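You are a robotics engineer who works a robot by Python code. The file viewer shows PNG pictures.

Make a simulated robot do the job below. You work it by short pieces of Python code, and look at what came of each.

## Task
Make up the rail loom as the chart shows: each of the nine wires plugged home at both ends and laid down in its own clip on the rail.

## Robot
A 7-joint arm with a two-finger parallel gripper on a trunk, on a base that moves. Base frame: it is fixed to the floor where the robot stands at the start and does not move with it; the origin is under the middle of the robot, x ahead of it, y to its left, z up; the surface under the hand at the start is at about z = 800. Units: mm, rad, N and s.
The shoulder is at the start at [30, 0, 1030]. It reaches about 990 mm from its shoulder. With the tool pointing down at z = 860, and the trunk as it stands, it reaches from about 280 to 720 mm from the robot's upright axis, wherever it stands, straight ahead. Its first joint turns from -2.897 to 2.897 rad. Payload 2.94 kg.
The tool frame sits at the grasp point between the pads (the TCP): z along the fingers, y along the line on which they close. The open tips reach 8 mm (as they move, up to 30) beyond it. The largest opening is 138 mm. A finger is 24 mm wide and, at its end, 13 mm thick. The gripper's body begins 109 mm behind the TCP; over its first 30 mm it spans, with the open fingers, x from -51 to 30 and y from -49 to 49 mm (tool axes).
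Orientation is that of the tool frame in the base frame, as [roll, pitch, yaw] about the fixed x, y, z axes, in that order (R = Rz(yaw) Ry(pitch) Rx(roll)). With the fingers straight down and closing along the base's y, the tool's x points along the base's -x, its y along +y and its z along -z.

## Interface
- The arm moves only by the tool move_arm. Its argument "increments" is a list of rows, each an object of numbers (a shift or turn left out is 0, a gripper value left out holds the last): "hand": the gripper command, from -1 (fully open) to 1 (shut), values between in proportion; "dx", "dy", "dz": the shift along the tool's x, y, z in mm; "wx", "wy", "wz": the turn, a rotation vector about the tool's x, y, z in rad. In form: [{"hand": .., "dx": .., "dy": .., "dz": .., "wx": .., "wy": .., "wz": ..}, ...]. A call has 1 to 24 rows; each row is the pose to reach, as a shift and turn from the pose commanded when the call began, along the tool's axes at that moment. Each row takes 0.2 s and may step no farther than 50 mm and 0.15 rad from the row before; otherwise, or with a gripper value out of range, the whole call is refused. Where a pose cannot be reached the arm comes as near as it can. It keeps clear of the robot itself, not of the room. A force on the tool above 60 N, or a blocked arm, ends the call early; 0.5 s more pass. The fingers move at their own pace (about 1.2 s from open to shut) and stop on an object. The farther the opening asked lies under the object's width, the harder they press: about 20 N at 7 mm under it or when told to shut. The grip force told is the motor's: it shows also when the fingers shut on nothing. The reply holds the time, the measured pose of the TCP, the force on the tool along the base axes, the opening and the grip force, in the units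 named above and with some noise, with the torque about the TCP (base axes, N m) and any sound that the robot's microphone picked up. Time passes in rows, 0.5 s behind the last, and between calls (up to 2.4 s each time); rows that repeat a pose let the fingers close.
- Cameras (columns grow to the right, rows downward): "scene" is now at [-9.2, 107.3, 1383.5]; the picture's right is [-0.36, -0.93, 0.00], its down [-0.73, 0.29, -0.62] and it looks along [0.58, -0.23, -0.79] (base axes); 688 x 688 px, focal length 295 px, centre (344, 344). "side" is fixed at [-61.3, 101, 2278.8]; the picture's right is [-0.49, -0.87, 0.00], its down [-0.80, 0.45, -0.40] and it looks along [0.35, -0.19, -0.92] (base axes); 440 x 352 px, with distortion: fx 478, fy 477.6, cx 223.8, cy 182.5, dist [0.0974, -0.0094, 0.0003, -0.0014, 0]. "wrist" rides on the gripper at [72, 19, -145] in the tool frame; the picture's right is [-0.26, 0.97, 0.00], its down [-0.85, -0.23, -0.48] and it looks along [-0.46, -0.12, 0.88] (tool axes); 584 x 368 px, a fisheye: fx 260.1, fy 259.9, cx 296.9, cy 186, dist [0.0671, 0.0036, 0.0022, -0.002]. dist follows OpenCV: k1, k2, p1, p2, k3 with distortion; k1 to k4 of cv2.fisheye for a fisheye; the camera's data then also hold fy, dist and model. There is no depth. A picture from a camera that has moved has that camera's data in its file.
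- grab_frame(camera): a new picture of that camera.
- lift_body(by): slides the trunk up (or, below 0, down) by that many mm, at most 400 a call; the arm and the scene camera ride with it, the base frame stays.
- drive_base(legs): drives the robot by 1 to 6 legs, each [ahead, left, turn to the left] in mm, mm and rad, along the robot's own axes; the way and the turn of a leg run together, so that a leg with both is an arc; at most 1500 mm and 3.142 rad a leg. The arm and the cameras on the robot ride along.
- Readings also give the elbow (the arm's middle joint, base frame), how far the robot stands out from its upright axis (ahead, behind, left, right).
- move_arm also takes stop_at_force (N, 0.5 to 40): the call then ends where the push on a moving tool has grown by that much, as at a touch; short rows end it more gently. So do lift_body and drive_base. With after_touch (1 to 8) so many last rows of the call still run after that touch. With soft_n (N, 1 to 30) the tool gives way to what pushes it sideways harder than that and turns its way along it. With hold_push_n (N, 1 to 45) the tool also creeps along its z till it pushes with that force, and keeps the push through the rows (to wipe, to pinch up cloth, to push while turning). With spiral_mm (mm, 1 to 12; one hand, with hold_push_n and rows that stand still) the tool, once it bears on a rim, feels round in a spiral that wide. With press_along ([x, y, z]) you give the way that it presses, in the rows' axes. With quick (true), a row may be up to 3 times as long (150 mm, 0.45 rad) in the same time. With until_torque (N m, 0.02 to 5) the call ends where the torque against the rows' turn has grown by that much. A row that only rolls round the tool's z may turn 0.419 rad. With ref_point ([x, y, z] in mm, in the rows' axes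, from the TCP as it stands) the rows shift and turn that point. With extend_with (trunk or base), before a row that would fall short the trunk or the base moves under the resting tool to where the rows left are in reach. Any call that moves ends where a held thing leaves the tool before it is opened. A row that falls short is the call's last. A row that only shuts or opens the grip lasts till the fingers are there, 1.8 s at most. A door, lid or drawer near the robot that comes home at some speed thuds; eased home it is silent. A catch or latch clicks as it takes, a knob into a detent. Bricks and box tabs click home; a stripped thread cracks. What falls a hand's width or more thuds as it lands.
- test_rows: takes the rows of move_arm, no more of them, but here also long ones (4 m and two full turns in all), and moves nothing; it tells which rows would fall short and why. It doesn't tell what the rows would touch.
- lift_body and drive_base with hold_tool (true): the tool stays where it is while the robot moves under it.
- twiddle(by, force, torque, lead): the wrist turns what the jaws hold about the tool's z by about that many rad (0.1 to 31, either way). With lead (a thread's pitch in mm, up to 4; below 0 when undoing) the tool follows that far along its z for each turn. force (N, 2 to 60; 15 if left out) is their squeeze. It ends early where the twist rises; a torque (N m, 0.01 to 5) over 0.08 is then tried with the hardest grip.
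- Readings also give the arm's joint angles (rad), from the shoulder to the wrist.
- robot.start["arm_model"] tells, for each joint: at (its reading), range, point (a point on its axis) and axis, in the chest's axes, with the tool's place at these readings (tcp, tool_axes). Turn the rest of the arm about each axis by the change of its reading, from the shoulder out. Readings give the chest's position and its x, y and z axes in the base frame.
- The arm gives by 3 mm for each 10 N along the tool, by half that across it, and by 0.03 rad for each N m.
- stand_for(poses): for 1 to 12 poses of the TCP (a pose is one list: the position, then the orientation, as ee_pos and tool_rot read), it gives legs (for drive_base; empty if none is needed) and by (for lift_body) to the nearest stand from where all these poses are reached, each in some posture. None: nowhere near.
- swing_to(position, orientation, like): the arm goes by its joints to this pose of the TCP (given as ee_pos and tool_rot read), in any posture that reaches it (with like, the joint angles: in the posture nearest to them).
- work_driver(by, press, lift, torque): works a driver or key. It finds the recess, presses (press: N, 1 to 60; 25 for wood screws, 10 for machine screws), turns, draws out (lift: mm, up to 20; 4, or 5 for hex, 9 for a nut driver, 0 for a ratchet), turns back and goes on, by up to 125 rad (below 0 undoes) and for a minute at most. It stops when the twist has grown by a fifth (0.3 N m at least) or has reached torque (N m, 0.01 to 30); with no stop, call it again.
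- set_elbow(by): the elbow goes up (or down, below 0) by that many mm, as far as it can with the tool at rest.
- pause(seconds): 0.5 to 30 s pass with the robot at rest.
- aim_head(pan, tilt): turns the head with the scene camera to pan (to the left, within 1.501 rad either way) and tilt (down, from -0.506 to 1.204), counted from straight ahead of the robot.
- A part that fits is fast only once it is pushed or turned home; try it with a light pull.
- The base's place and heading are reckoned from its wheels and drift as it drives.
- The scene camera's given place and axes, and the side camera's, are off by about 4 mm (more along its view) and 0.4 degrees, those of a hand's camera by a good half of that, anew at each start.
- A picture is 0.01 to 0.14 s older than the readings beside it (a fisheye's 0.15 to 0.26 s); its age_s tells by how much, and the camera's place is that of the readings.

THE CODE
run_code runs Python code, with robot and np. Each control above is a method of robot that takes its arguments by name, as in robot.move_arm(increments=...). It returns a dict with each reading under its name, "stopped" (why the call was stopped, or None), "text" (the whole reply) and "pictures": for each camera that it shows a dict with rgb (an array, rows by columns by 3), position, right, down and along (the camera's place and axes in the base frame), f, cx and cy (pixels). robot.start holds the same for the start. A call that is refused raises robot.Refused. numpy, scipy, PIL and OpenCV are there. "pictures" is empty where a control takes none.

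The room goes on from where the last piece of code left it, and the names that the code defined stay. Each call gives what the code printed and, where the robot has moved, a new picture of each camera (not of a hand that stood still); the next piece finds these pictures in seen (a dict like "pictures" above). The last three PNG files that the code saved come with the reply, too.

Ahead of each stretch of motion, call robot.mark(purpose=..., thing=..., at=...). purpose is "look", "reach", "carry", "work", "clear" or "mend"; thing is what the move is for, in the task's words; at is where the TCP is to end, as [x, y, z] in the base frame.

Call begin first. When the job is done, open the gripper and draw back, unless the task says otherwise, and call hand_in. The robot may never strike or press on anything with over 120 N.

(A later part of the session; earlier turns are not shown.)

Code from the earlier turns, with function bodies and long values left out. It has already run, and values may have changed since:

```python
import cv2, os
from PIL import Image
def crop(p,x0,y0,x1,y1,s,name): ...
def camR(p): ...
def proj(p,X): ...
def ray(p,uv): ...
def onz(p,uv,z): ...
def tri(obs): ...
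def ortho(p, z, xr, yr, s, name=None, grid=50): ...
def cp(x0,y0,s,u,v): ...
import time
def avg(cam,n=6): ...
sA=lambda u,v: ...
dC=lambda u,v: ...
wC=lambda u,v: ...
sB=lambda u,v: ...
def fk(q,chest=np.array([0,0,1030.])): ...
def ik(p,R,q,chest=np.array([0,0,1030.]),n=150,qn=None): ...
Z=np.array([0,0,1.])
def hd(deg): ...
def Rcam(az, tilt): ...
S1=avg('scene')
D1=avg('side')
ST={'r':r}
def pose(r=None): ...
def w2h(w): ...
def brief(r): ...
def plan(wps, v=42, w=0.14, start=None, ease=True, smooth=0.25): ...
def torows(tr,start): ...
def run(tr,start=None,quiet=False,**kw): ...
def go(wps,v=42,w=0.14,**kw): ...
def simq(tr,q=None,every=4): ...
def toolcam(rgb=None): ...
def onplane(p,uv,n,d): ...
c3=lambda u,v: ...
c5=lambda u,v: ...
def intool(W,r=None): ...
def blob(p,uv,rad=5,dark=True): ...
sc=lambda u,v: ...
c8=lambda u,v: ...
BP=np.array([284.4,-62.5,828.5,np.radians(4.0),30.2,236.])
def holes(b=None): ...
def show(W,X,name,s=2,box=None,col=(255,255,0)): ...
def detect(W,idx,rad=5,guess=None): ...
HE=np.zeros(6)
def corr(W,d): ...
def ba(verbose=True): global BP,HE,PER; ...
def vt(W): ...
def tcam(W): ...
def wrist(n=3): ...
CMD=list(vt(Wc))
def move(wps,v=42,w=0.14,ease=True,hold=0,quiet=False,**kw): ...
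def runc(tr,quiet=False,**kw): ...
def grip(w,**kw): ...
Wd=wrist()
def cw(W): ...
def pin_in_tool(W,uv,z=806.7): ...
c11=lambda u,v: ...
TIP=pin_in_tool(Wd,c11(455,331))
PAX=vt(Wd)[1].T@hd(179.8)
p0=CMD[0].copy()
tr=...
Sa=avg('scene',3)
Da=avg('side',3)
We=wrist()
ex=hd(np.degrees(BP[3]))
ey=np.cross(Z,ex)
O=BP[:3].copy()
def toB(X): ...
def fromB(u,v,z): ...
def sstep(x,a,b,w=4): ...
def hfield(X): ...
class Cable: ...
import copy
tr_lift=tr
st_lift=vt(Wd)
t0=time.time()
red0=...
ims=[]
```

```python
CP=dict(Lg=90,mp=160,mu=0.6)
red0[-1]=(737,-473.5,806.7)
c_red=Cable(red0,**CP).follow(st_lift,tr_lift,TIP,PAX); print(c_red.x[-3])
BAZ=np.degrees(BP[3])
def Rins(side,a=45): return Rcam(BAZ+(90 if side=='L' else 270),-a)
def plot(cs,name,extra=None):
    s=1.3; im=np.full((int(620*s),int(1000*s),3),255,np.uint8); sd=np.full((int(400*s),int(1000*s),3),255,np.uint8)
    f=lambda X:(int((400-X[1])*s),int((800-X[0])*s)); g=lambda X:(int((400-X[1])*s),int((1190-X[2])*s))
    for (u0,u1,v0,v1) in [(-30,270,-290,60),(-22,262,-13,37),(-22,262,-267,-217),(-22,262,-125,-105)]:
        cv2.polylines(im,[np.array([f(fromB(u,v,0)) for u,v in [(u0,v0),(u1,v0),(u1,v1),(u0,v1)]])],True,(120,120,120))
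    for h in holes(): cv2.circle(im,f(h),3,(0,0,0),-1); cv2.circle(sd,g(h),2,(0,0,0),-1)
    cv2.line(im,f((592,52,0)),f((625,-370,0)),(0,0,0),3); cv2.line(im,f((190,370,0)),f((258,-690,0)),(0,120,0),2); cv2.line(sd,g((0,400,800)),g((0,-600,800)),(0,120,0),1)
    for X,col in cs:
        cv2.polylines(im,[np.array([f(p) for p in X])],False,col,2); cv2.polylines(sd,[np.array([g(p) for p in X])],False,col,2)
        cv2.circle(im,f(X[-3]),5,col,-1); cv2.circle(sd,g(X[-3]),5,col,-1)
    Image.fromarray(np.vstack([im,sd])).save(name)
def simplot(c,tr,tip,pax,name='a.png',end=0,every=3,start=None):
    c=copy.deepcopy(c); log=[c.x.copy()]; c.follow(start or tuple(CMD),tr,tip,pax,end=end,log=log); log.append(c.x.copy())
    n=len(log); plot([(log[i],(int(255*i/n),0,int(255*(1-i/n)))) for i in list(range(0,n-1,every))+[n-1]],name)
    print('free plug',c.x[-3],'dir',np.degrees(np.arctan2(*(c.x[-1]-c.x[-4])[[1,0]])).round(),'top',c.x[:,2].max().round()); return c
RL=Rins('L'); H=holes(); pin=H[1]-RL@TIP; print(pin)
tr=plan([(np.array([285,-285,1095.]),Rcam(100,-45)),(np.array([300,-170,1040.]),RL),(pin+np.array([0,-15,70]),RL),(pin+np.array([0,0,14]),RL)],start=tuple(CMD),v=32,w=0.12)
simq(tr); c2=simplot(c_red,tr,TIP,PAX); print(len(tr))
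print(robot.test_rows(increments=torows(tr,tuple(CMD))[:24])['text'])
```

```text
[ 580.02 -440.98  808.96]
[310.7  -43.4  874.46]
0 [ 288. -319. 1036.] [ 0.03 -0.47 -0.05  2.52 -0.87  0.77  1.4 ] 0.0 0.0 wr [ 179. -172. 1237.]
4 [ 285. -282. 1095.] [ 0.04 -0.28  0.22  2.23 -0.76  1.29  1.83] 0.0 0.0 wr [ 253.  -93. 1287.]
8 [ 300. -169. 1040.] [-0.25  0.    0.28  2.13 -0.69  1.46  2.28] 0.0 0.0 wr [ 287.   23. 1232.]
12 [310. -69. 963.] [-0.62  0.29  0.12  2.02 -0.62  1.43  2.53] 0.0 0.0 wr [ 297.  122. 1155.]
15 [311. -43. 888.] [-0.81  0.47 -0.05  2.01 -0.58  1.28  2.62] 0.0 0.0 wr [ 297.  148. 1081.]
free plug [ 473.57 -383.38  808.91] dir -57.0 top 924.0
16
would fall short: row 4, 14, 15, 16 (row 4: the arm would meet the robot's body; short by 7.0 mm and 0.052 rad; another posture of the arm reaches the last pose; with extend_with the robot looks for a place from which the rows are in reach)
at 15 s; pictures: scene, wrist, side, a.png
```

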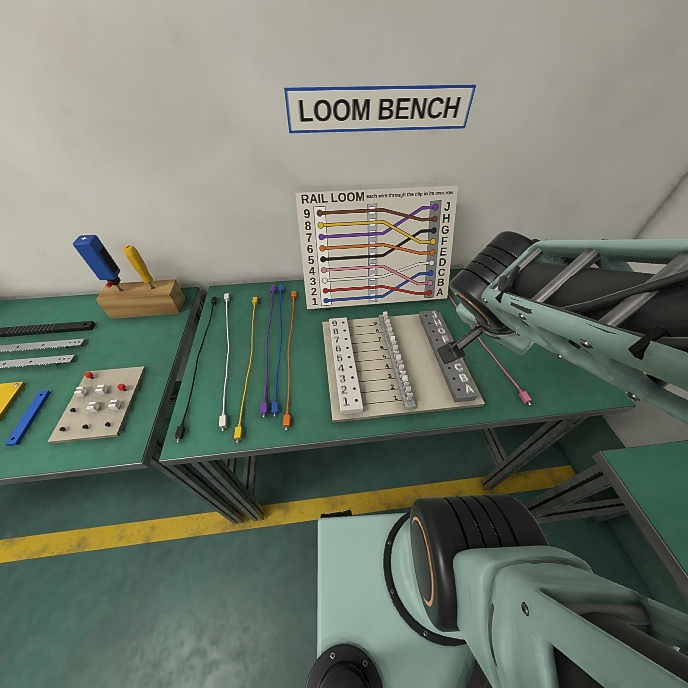

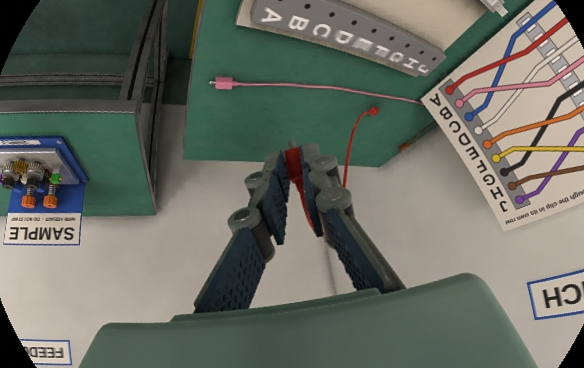

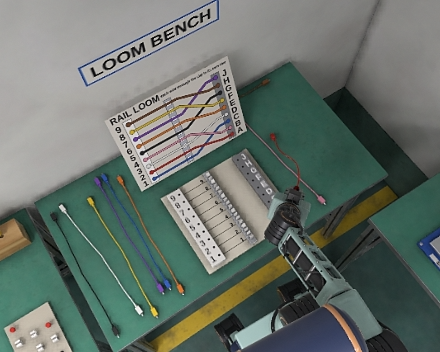

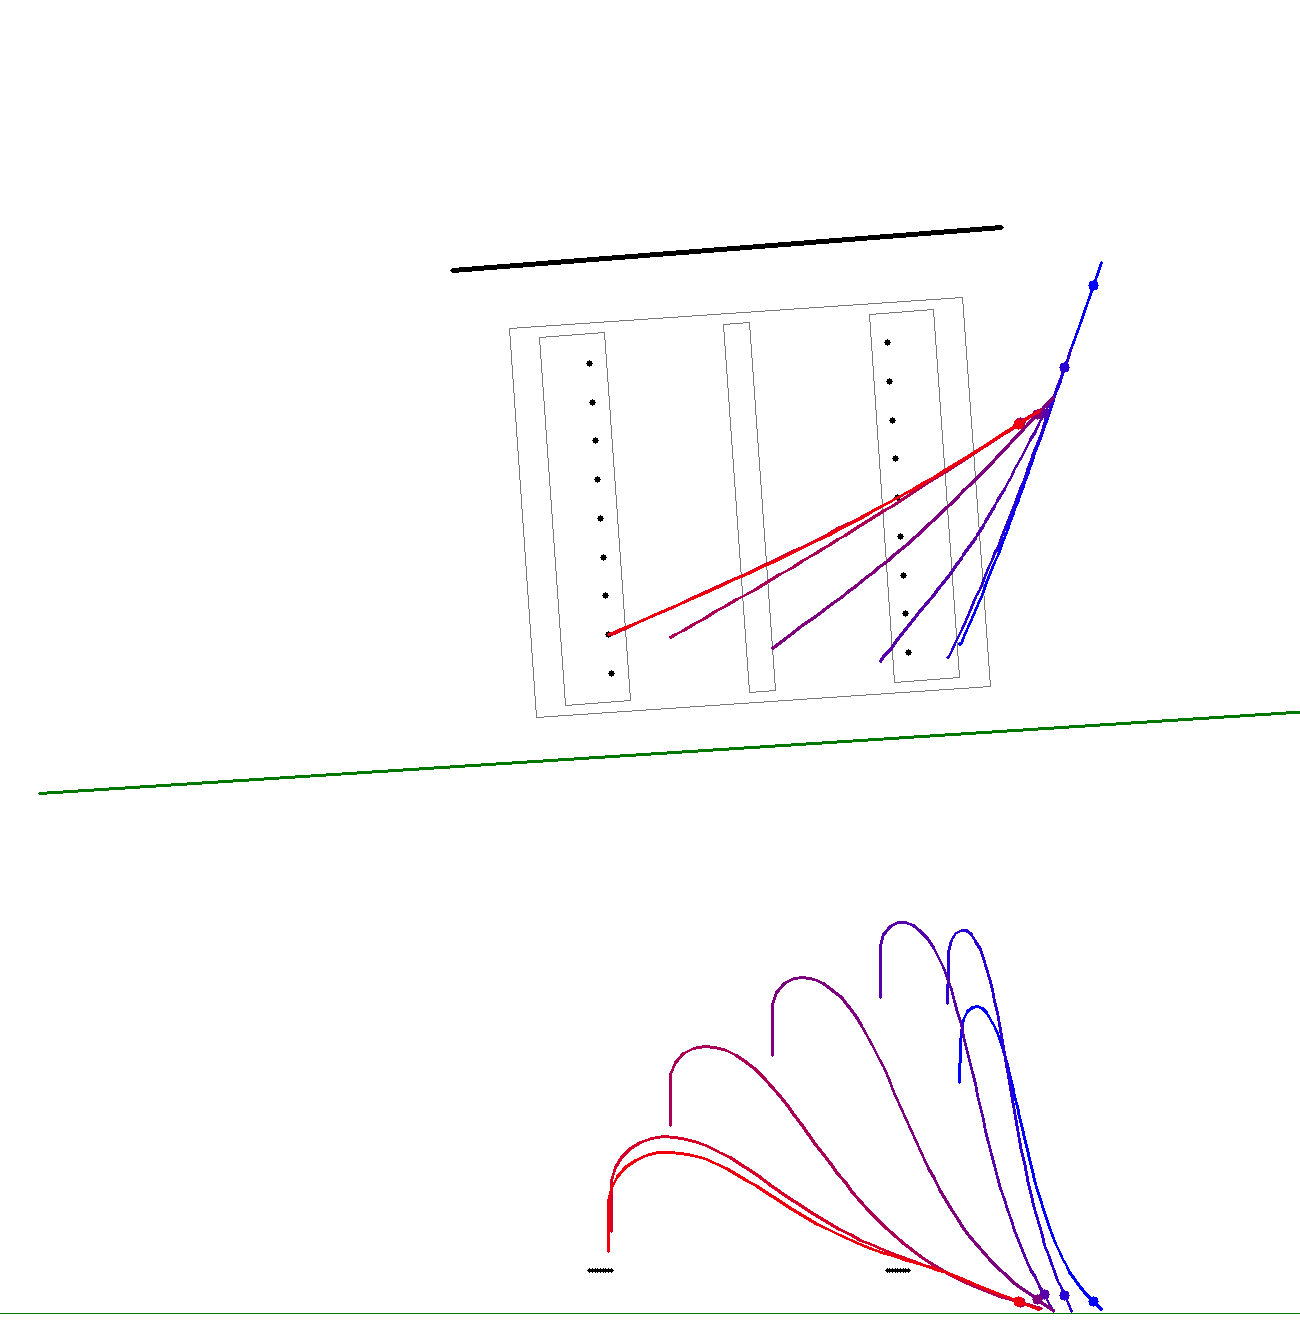

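```python
def test(tr,start=None):
    k=int(np.ceil(len(tr)/24)); t=tr[::-1][::k][::-1]
    r=robot.test_rows(increments=torows(t,start or tuple(CMD))); print(len(t),r['text'])
    return r
print(ST['r']['text'])
for dx in (0,40,80):
    tr=plan([(np.array([285+dx,-285,1095.]),Rcam(100,-45)),(np.array([300+dx,-170,1040.]),RL),(pin+np.array([dx,-15,70]),RL),(pin+np.array([dx,0,14]),RL)],start=tuple(CMD),v=32,w=0.12)
    rr=test(tr)
print(rr.keys())
test(plan([(pin+np.array([0,0,14]),RL)],start=tuple(CMD)))
test(plan([(np.array([300,-320,1120.]),Rcam(120,-30)),(np.array([330,-200,1060.]),Rcam(100,-35)),(pin+np.array([0,0,14]),RL)],start=tuple(CMD)))
crop(seen['side'],120,150,440,352,4,'a.png')
```

```text
clock: 15.4
ee_pos: [290.2, -318.2, 1019.8]
tool_rot: [3.136, 0.728, 2.259]
ft_force: [-0.9, 0.2, -1.0]
wrist_torque: [-0.01, -0.01, 0.0]
width: 13.0
finger_force: 20.0
joint angles: [0.014, -0.469, -0.087, 2.557, -0.897, 0.695, 1.389]
elbow: [-145.7, -155.2, 1368.4]
joints allow a turn about the tool's z of: [0.0, 0.0]
trunk travel left (down, up): [-250.0, 203.0]
robot x, y, heading: [-41.2, -152.0, -0.001]
stands out: [365.0, 283.0, 283.0, 283.0]
chest position: [-43.8, -154.7, 1029.9]
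chest axes: [[1.0, 0.0031, 0.0], [-0.0031, 1.0, 0.0], [0.0, 0.0, 1.0]]
head pan, tilt: [-0.052, 0.85]
16 would fall short: row 4, 14, 15, 16 (row 4: the arm would meet the robot's body; short by 7.0 mm and 0.052 rad; another posture of the arm reaches the last pose; with extend_with the robot looks for a place from which the rows are in reach)
16 would fall short: row 3, 14, 15, 16 (row 3: the arm would meet the robot's body; short by 20.0 mm and 0.105 rad; another posture of the arm reaches the last pose; with extend_with the robot looks for a place from which the rows are in reach)
17 would fall short: row 3 (row 3: the arm would meet the robot's body; short by 17.0 mm and 0.07 rad; another posture of the arm reaches the last pose; with extend_with the robot looks for a place from which the rows are in reach)
dict_keys(['stopped', 'text', 'would fall short', 'pictures'])
9 would fall short: row 1, 8, 9 (row 1: joint 4 at its end (1 is at the shoulder); short by 10.0 mm and 0.017 rad; another posture of the arm reaches the last pose; with extend_with the robot looks for a place from which the rows are in reach)
13 would fall short: row 4, 12, 13 (row 4: the arm would meet the robot's body; short by 9.0 mm and 0.052 rad; another posture of the arm reaches the last pose; with extend_with the robot looks for a place from which the rows are in reach)
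at 15 s; pictures: scene, wrist, side, a.png
```

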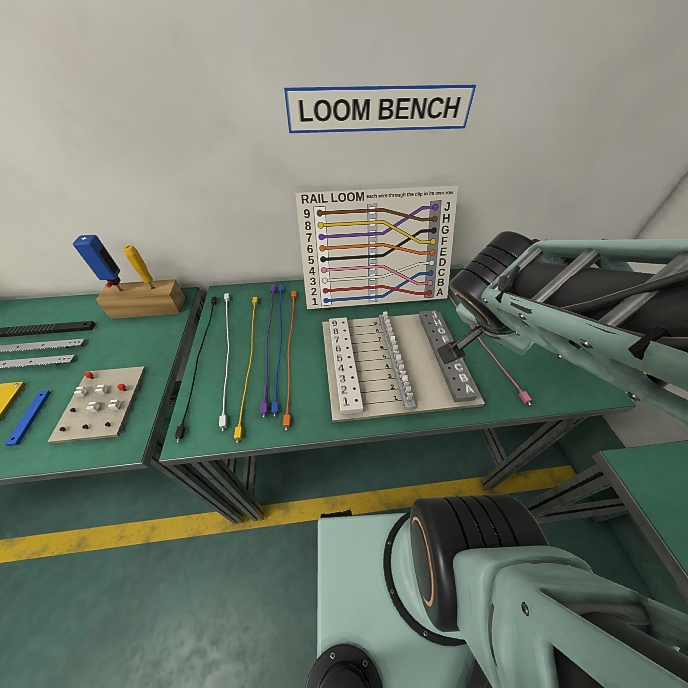

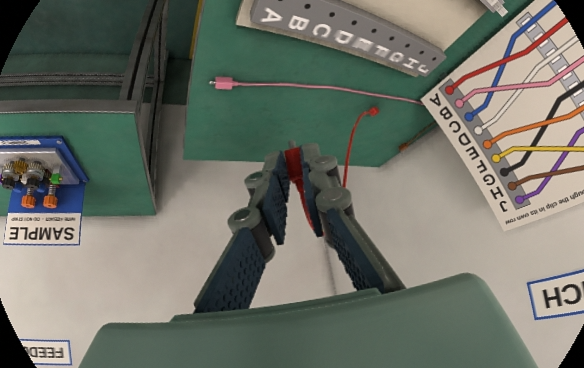

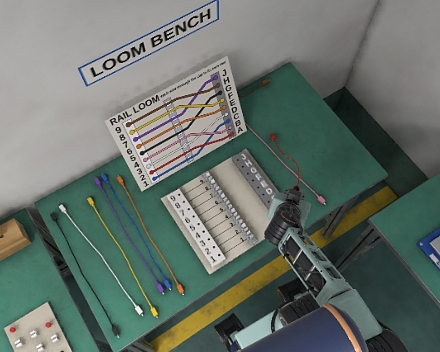

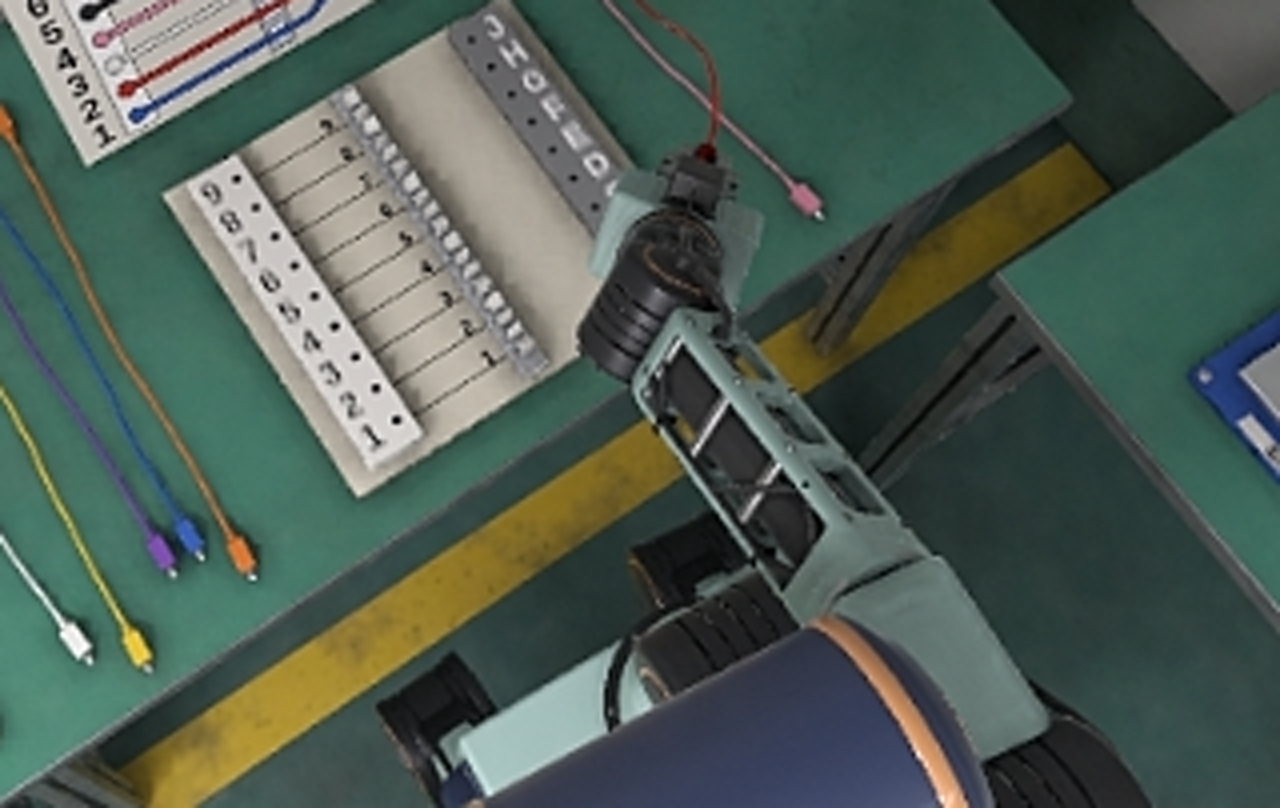

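```python
base=[(np.array([330,-330,1060.]),Rcam(130,-30)),(np.array([380,-280,1080.]),Rcam(110,-40)),(np.array([380,-150,1000.]),RL)]
test(plan(base,start=tuple(CMD)))
for az in (94,100,110,120):
    R_=Rcam(az,-45); p_=H[1]-R_@TIP
    print(az); test(plan(base+[(p_+[0,0,14],R_),(p_+[0,0,-12],R_)],start=tuple(CMD)))
for k in (0,2,3,4,8):
    p_=H[k]-RL@TIP
    print('row',k+1); test(plan(base+[(p_+[0,0,14],RL),(p_+[0,0,-12],RL)],start=tuple(CMD)))
```

```text
10 would fall short: row 4 (row 4: the arm would meet the robot's body; short by 9.0 mm and 0.035 rad; another posture of the arm reaches the last pose; with extend_with the robot looks for a place from which the rows are in reach)
94
14 would fall short: row 4 (row 4: the arm would meet the robot's body; short by 18.0 mm and 0.087 rad; another posture of the arm reaches the last pose; with extend_with the robot looks for a place from which the rows are in reach)
100
14 would fall short: row 4 (row 4: the arm would meet the robot's body; short by 18.0 mm and 0.087 rad; another posture of the arm reaches the last pose; with extend_with the robot looks for a place from which the rows are in reach)
110
14 would fall short: row 4 (row 4: the arm would meet the robot's body; short by 19.0 mm and 0.087 rad; another posture of the arm reaches the last pose; with extend_with the robot looks for a place from which the rows are in reach)
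120
14 would fall short: row 4 (row 4: the arm would meet the robot's body; short by 19.0 mm and 0.087 rad; another posture of the arm reaches the last pose; with extend_with the robot looks for a place from which the rows are in reach)
row 1
15 would fall short: row 4 (row 4: the arm would meet the robot's body; short by 28.0 mm and 0.14 rad; another posture of the arm reaches the last pose; with extend_with the robot looks for a place from which the rows are in reach)
row 3
14 would fall short: row 4 (row 4: the arm would meet the robot's body; short by 10.0 mm and 0.052 rad; another posture of the arm reaches the last pose; with extend_with the robot looks for a place from which the rows are in reach)
row 4
14 would fall short: row 4 (row 4: the arm would meet the robot's body; short by 8.0 mm and 0.035 rad; another posture of the arm reaches the last pose; with extend_with the robot looks for a place from which the rows are in reach)
row 5
14 would fall short: row 4 (row 4: the arm would meet the robot's body; short by 9.0 mm and 0.052 rad; another posture of the arm reaches the last pose; with extend_with the robot looks for a place from which the rows are in reach)
row 9
16 would fall short: row 4 (row 4: the arm would meet the robot's body; short by 28.0 mm and 0.122 rad; another posture of the arm reaches the last pose; with extend_with the robot looks for a place from which the rows are in reach)
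at 15 s; pictures: scene, wrist, side
```

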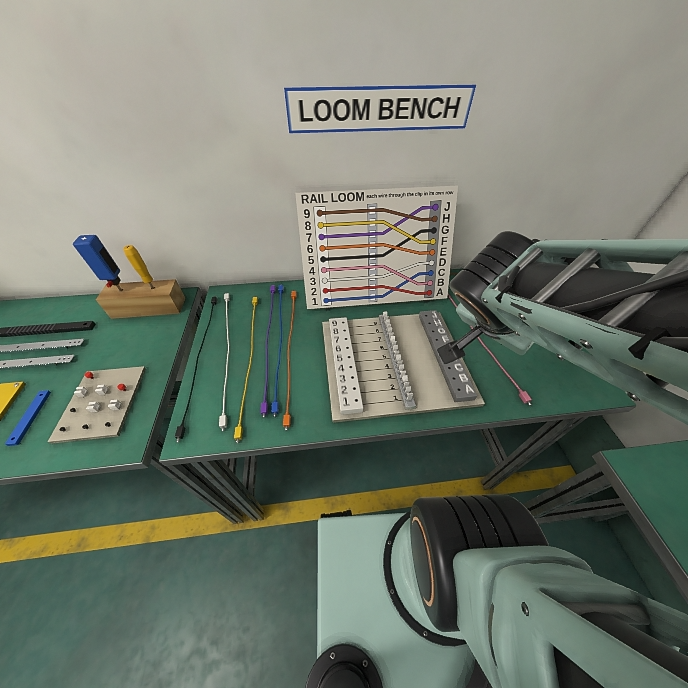

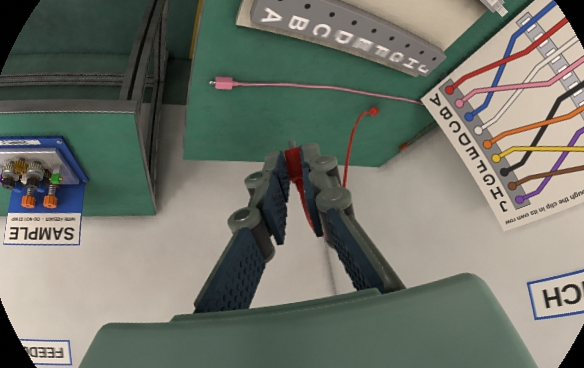

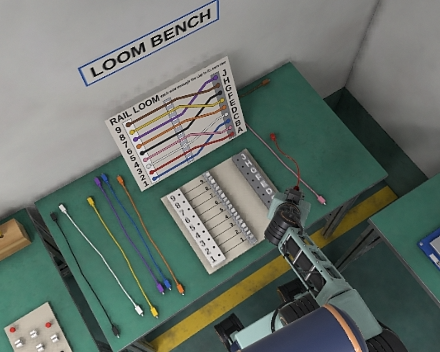

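```python
def ok(tr,start=None):
    k=int(np.ceil(len(tr)/24)); t=tr[::-1][::k][::-1]
    r=robot.test_rows(increments=torows(t,start or tuple(CMD))); return ('would fall short: row' not in r['text']),r['text']
cands=[]
for a1,t1,x1,y1 in [(135,-20,320,-345),(140,-15,330,-340),(130,-20,340,-350)]:
  for x2,y2,z2 in [(340,-290,1140),(370,-290,1130)]:
    wp=[(np.array([x1,y1,1095.]),Rcam(a1,t1)),(np.array([x2,y2,z2]),Rcam(100,-18)),(np.array([x2-10,-170,1050.]),Rcam(94,-32)),(pin+np.array([3,-12,65]),RL),(pin+np.array([0,0,14]),RL)]
    tr=plan(wp,start=tuple(CMD),v=36,w=0.12); o=ok(tr+[(pin+[0,0,-12],RL,0)]); print(a1,t1,x1,y1,x2,y2,z2,len(tr),o[1][:110])
    if o[0]: cands.append(tr)
if cands: simq(cands[0]); c2=simplot(c_red,cands[0],TIP,PAX)
```

```text
135 -20 320 -345 340 -290 1140 20 would fall short: row 14, 18, 19, 20, 21 (row 14: the arm would meet the robot's body; short by 34.0 mm and 0.
135 -20 320 -345 370 -290 1130 20 would fall short: row 12 (row 12: the arm would meet the robot's body; short by 22.0 mm and 0.035 rad; another
140 -15 330 -340 340 -290 1140 22 would fall short: row 15, 20, 21, 22, 23 (row 15: the arm would meet the robot's body; short by 9.0 mm and 0.0
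140 -15 330 -340 370 -290 1130 22 would fall short: row 14 (row 14: the arm would meet the robot's body; short by 24.0 mm and 0.035 rad; another
130 -20 340 -350 340 -290 1140 19 would fall short: row 13, 17, 18, 19, 20 (row 13: the arm would meet the robot's body; short by 35.0 mm and 0.
130 -20 340 -350 370 -290 1130 19 would fall short: row 5 (row 5: the arm would meet the robot's body; short by 7.0 mm and 0.052 rad; another po
at 15 s; pictures: scene, wrist, side
```

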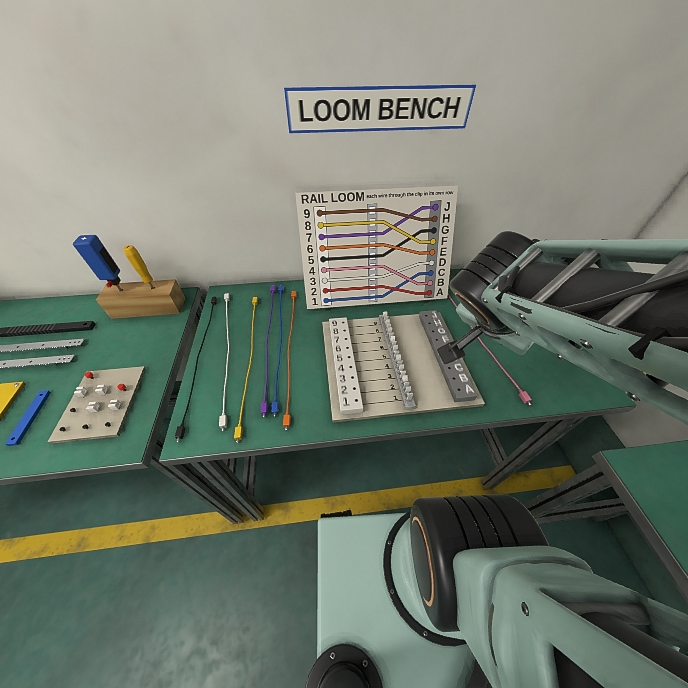

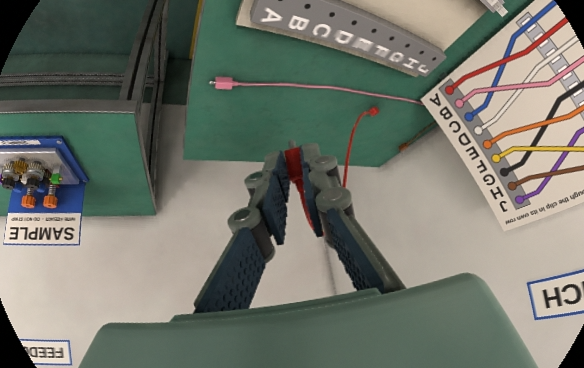

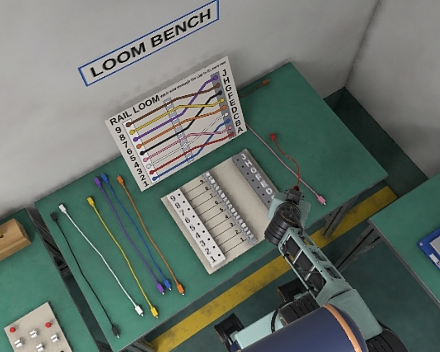

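```python
print(S1['position'])
for sh in [(0,0,-100),(0,0,-160),(50,0,-60),(80,0,0),(60,-40,-60),(40,0,-120)]:
    sh=np.array(sh,float)
    for k in (0,):
        pk=H[k]-RL@TIP
        wp=[(np.array([380,-380,1050.]),Rcam(140,-15)),(np.array([330,-340,1095.])+sh,Rcam(130,-18)),(np.array([330,-290,1140])+sh,Rcam(100,-18)),(np.array([320,-170,1050.])+sh,Rcam(94,-32)),(pk+np.array([3,-12,65])+sh,RL),(pk+np.array([0,0,14])+sh,RL),(pk+np.array([0,0,-12])+sh,RL)]
        tr=plan(wp,start=tuple(CMD),v=48,w=0.145); o=ok(tr); print(sh,k,len(tr),o[1][:130])
```

```text
[ -45.1  -24.  1387.7]
[   0.    0. -100.] 0 19 would fall short: row 13 (row 13: the arm would meet the robot's body; short by 44.0 mm and 0.07 rad; another posture of the arm r
[   0.    0. -160.] 0 20 would fall short: row 3 (row 3: the arm would meet the robot's body; short by 10.0 mm and 0.052 rad; another posture of the arm re
[ 50.   0. -60.] 0 18 every row is in reach
[80.  0.  0.] 0 18 every row is in reach
[ 60. -40. -60.] 0 18 every row is in reach
[  40.    0. -120.] 0 19 would fall short: row 3 (row 3: the arm would meet the robot's body; short by 8.0 mm and 0.035 rad; another posture of the arm rea
at 15 s; pictures: scene, wrist, side
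```

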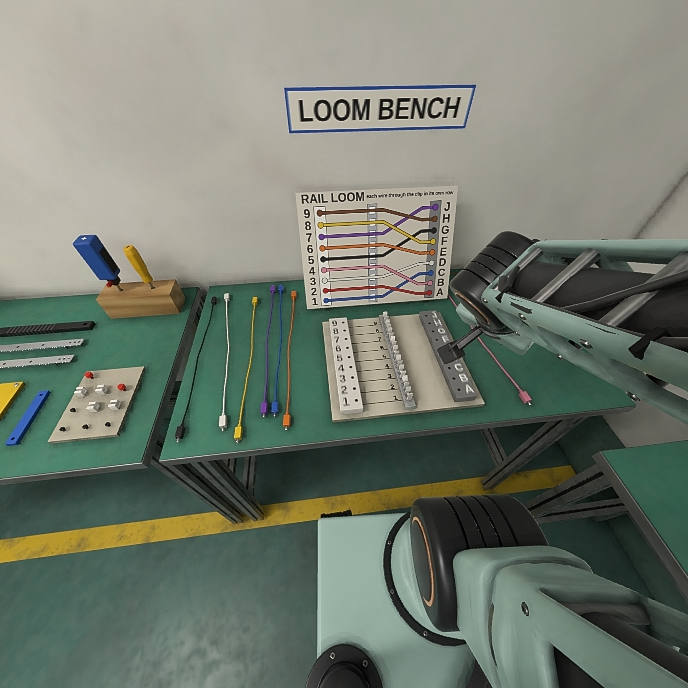

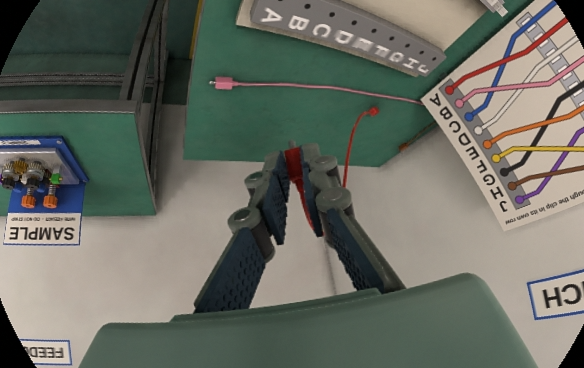

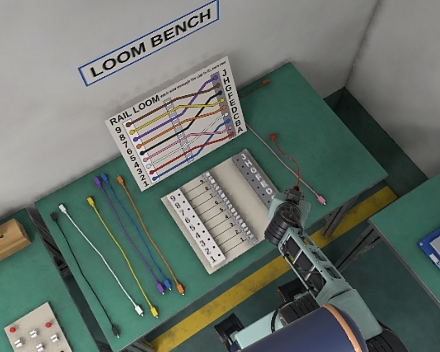

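```python
def resync(r=None):
    if r: ST['r']=r
    W=robot.grab_frame(camera='wrist')['pictures']['wrist']; CMD[0],CMD[1]=vt(W); return W
old=tuple(CMD)
robot.mark(purpose='carry',thing='red wire, first plug to socket 2',at=[310,-43,875])
r=robot.drive_base(legs=[[-85,0,0]]); resync(r); brief(r); print(r['robot x, y, heading'],CMD[0])
c_red.follow(old,[(old[0]+(CMD[0]-old[0])*k/6,CMD[1],0) for k in range(1,7)],TIP,PAX); print(c_red.x[-3])
We=wrist(); print(onz(We,(0,0),807))
wp=[(np.array([280,-340,1090.]),Rcam(128,-20)),(np.array([335,-300,1130]),Rcam(100,-18)),(np.array([325,-175,1045.]),Rcam(94,-32)),(pin+np.array([3,-12,70]),RL),(pin+np.array([0,0,16]),RL)]
tr=plan(wp,start=tuple(CMD),v=36,w=0.12); print(ok(tr+[(pin+[0,0,-12],RL,0)]),len(tr))
c2=simplot(c_red,tr,TIP,PAX)
```

```text
t 16.7 p [ 200.8 -319.4 1021. ] z [ 0.42 -0.51 -0.75] x [-0.47  0.58 -0.67] F [-0.7, 0.5, 0.2] T [-0.03, 0.0, 0.0] w 13.0 ff 20.1 q [ 0.01 -0.47 -0.09  2.56 -0.9   0.7   1.39] stop None
[-133.6, -154.5, -0.004] [ 199.44 -318.76 1019.24]
[ 496.37 -416.7   808.77]
[ -81.89 -359.54  807.  ]
(True, 'every row is in reach') 19
free plug [ 480.99 -379.73  809.3 ] dir -57.0 top 925.0
at 17 s; pictures: scene, wrist, side, a.png
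```

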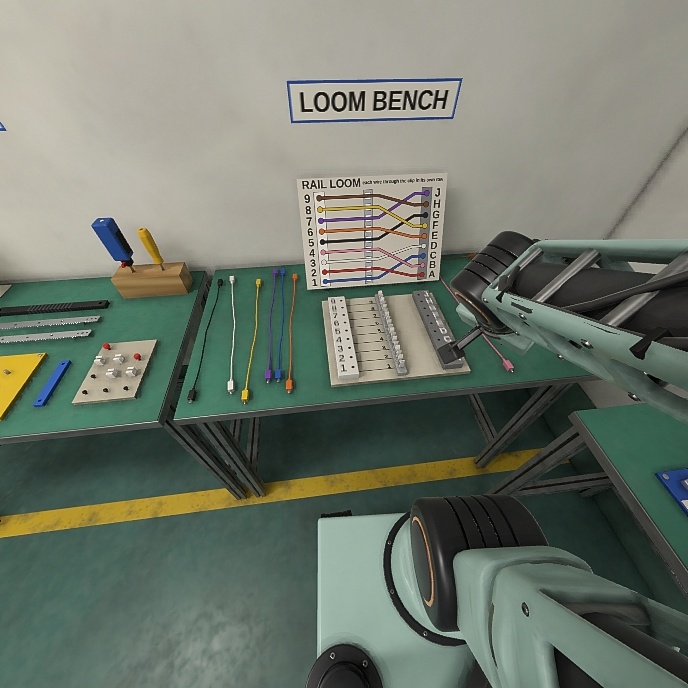

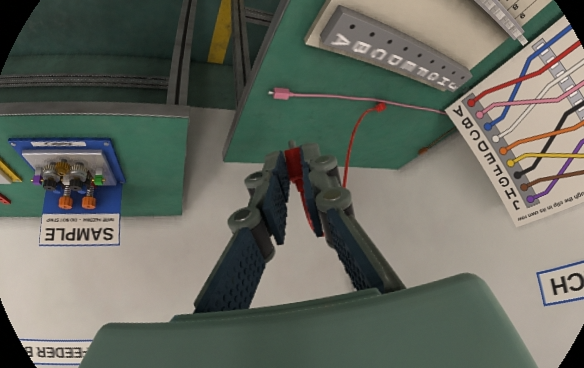

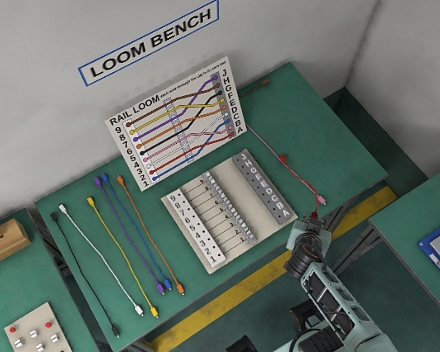

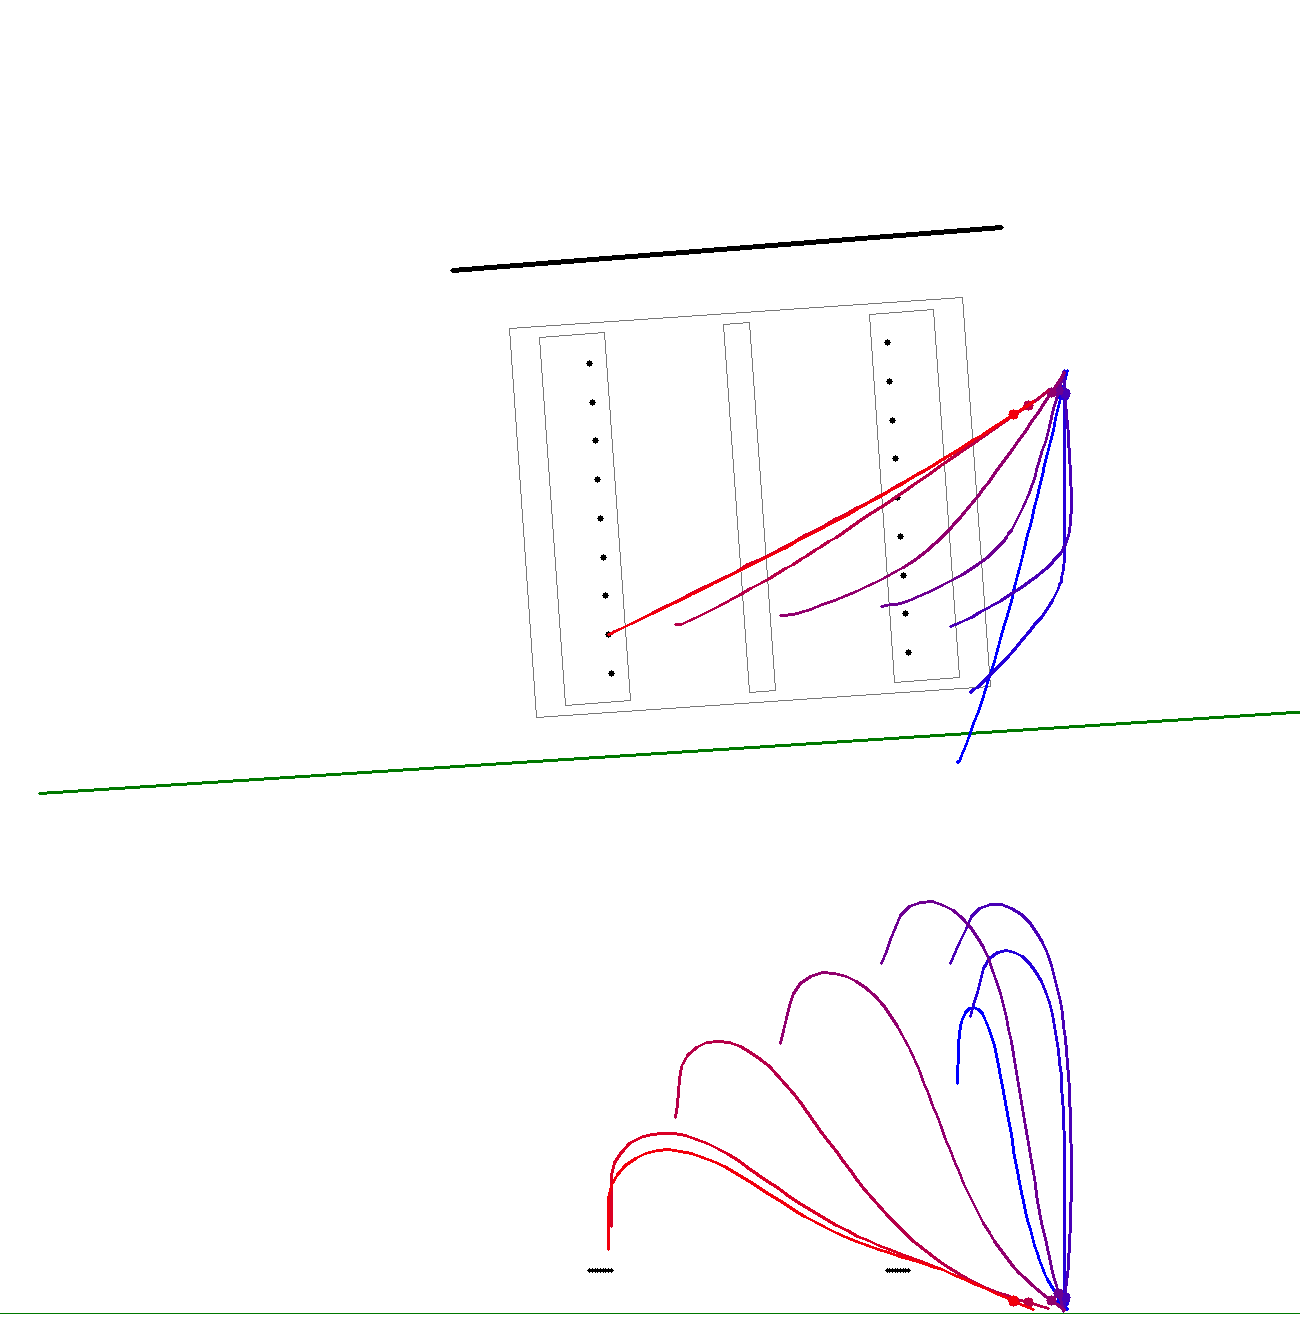

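```python
best=None
for x1,z1,x2,y2,z2,t2 in [(240,1130,310,-300,1175,-28),(250,1130,320,-290,1185,-25),(235,1120,290,-310,1165,-32),(250,1140,330,-300,1200,-20)]:
    wp=[(np.array([x1,-345,z1]),Rcam(128,-25)),(np.array([x2,y2,z2]),Rcam(100,t2)),(np.array([325,-190,1055.]),Rcam(94,-35)),(pin+np.array([3,-16,70]),RL),(pin+np.array([0,0,16]),RL)]
    tr=plan(wp,start=tuple(CMD),v=38,w=0.12); o=ok(tr+[(pin+[0,0,-12],RL,0)]); print(o[1][:120],len(tr))
    c2=simplot(c_red,tr,TIP,PAX,name='a.png' if (o[0] and best is None) else 'z.jpg')
    if o[0] and best is None: best=tr
```

```text
every row is in reach 19
free plug [ 330.45 -390.95  808.78] dir -51.0 top 928.0
every row is in reach 19
free plug [ 326.68 -378.43  809.98] dir -48.0 top 929.0
every row is in reach 19
free plug [ 350.88 -398.43  808.57] dir -53.0 top 927.0
every row is in reach 20
free plug [ 355.31 -381.57  809.22] dir -124.0 top 928.0
at 17 s; pictures: scene, wrist, side, a.png
```

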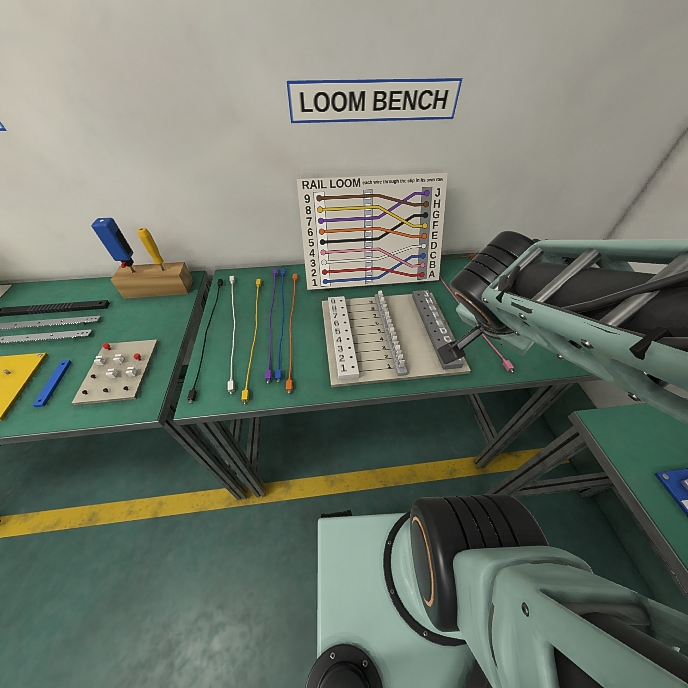

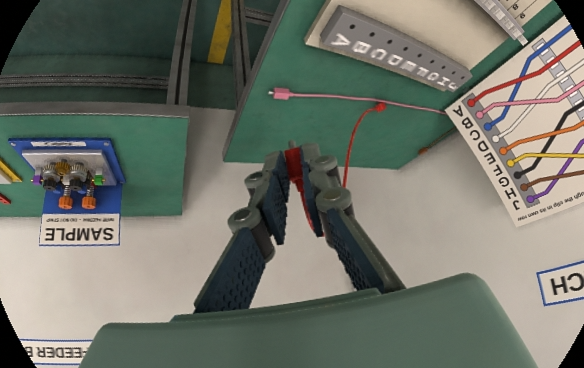

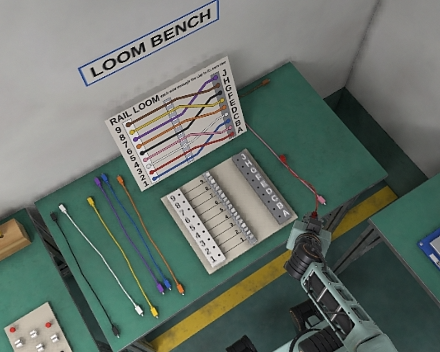

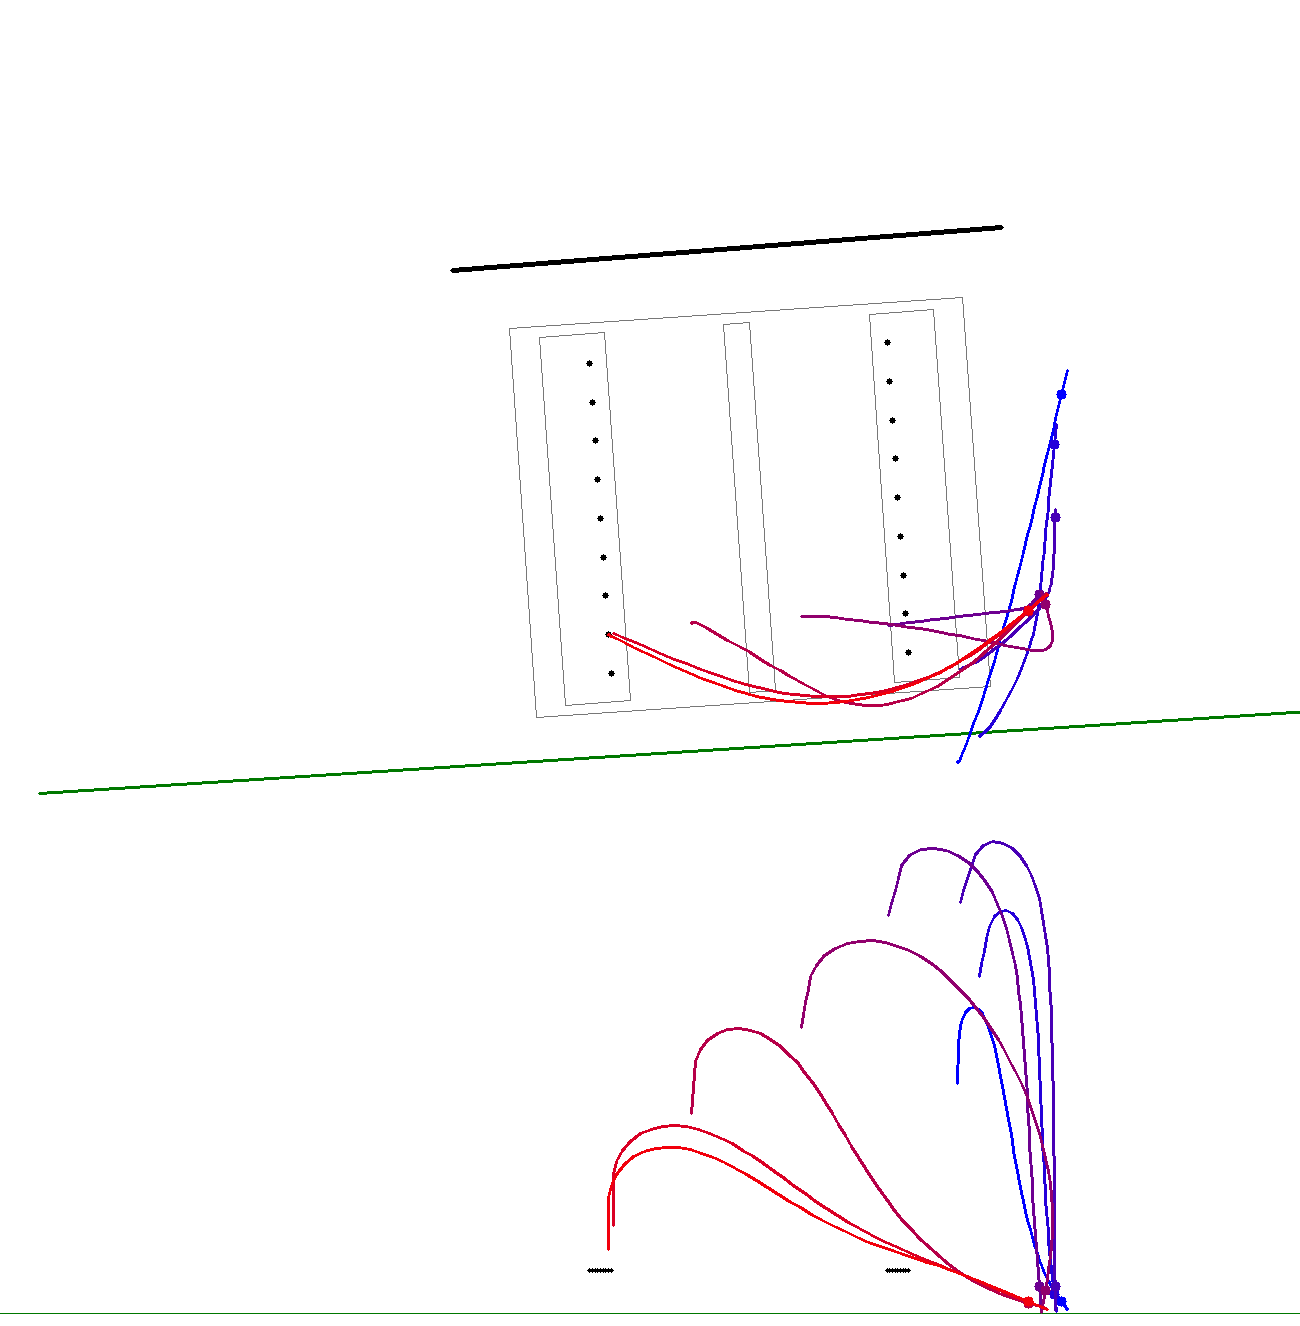

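```python
res=[]
for x1,z1,x2,y2,z2,t2,y3,z3 in [(225,1115,275,-315,1150,-33,-180,1075),(225,1120,290,-325,1158,-30,-180,1075),(215,1110,260,-300,1140,-33,-170,1065),(230,1125,310,-330,1165,-30,-180,1075)]:
    wp=[(np.array([x1,-340,z1]),Rcam(125,-28)),(np.array([x2,y2,z2]),Rcam(104,t2)),(np.array([315,y3,z3]),Rcam(94,-37)),(pin+np.array([3,-12,80]),RL),(pin+np.array([0,0,16]),RL)]
    tr=plan(wp,start=tuple(CMD),v=38,w=0.12); o=ok(tr+[(pin+[0,0,-12],RL,0)]); print(o[1][:120],len(tr))
    c2=simplot(c_red,tr,TIP,PAX,name='z.jpg'); res.append((tr,c2))
```

```text
every row is in reach 18
free plug [ 396.64 -395.21  808.44] dir -67.0 top 933.0
every row is in reach 18
free plug [ 396.12 -395.83  808.44] dir -67.0 top 933.0
every row is in reach 18
free plug [ 400.6  -394.67  808.47] dir -65.0 top 932.0
every row is in reach 19
free plug [ 390.4  -397.57  808.44] dir -68.0 top 933.0
at 17 s; pictures: scene, wrist, side
```

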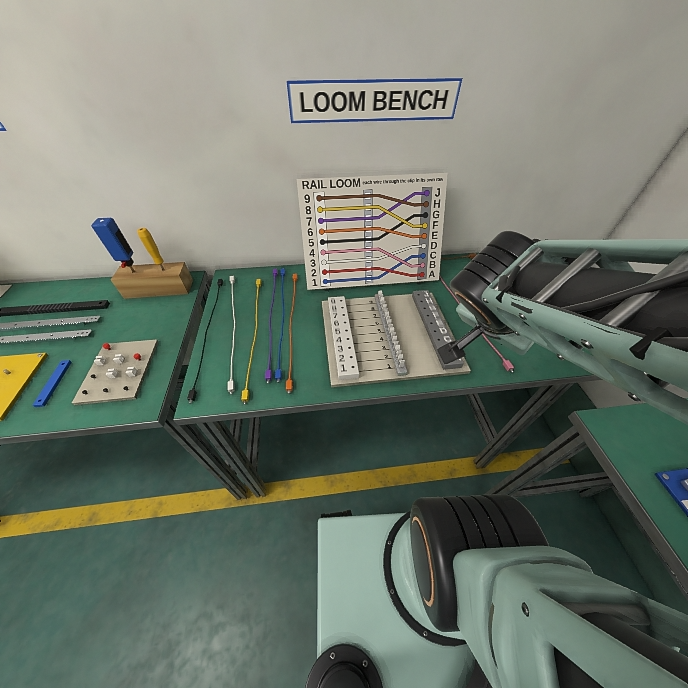

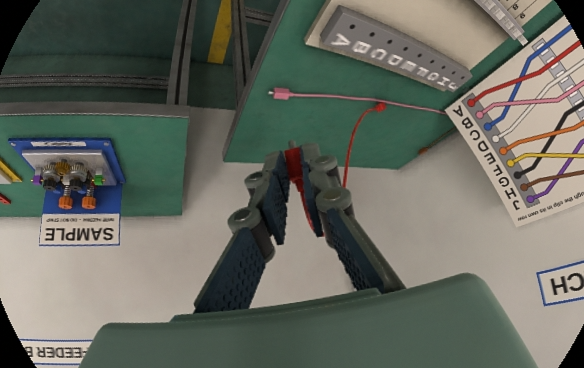

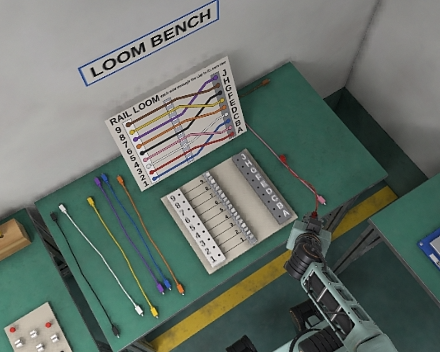

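```python
tr,c_red=res[1]
r=runc(tr+[tr[-1]])
Wf=wrist(); show(Wf,np.r_[holes(),[vt(Wf)[0]+vt(Wf)[1]@TIP]],'a.png',2.5)
crop(Wf,240,90,350,200,10,'b.png')
Sa=avg('scene',3); crop(Sa,310,270,530,400,6,'c.png')
```

```text
t 21.4 p [314.6 -43.3 890.2] z [ 0.05 -0.7  -0.71] x [-0.05  0.71 -0.71] F [0.7, 0.6, 0.9] T [-0.02, 0.03, 0.0] w 13.0 ff 19.9 q [-0.84  0.62 -0.26  1.75 -0.54  1.27  2.39] stop None
   >> joints allow a turn about the tool's z of: [1.92, -5.76]
   vt [310.1  -41.98 889.47] err [-0.6   1.42 -0.99] rot err mrad [ 4. -4.  0.]
at 23 s; pictures: scene, wrist, side, a.png, b.png, c.png
```

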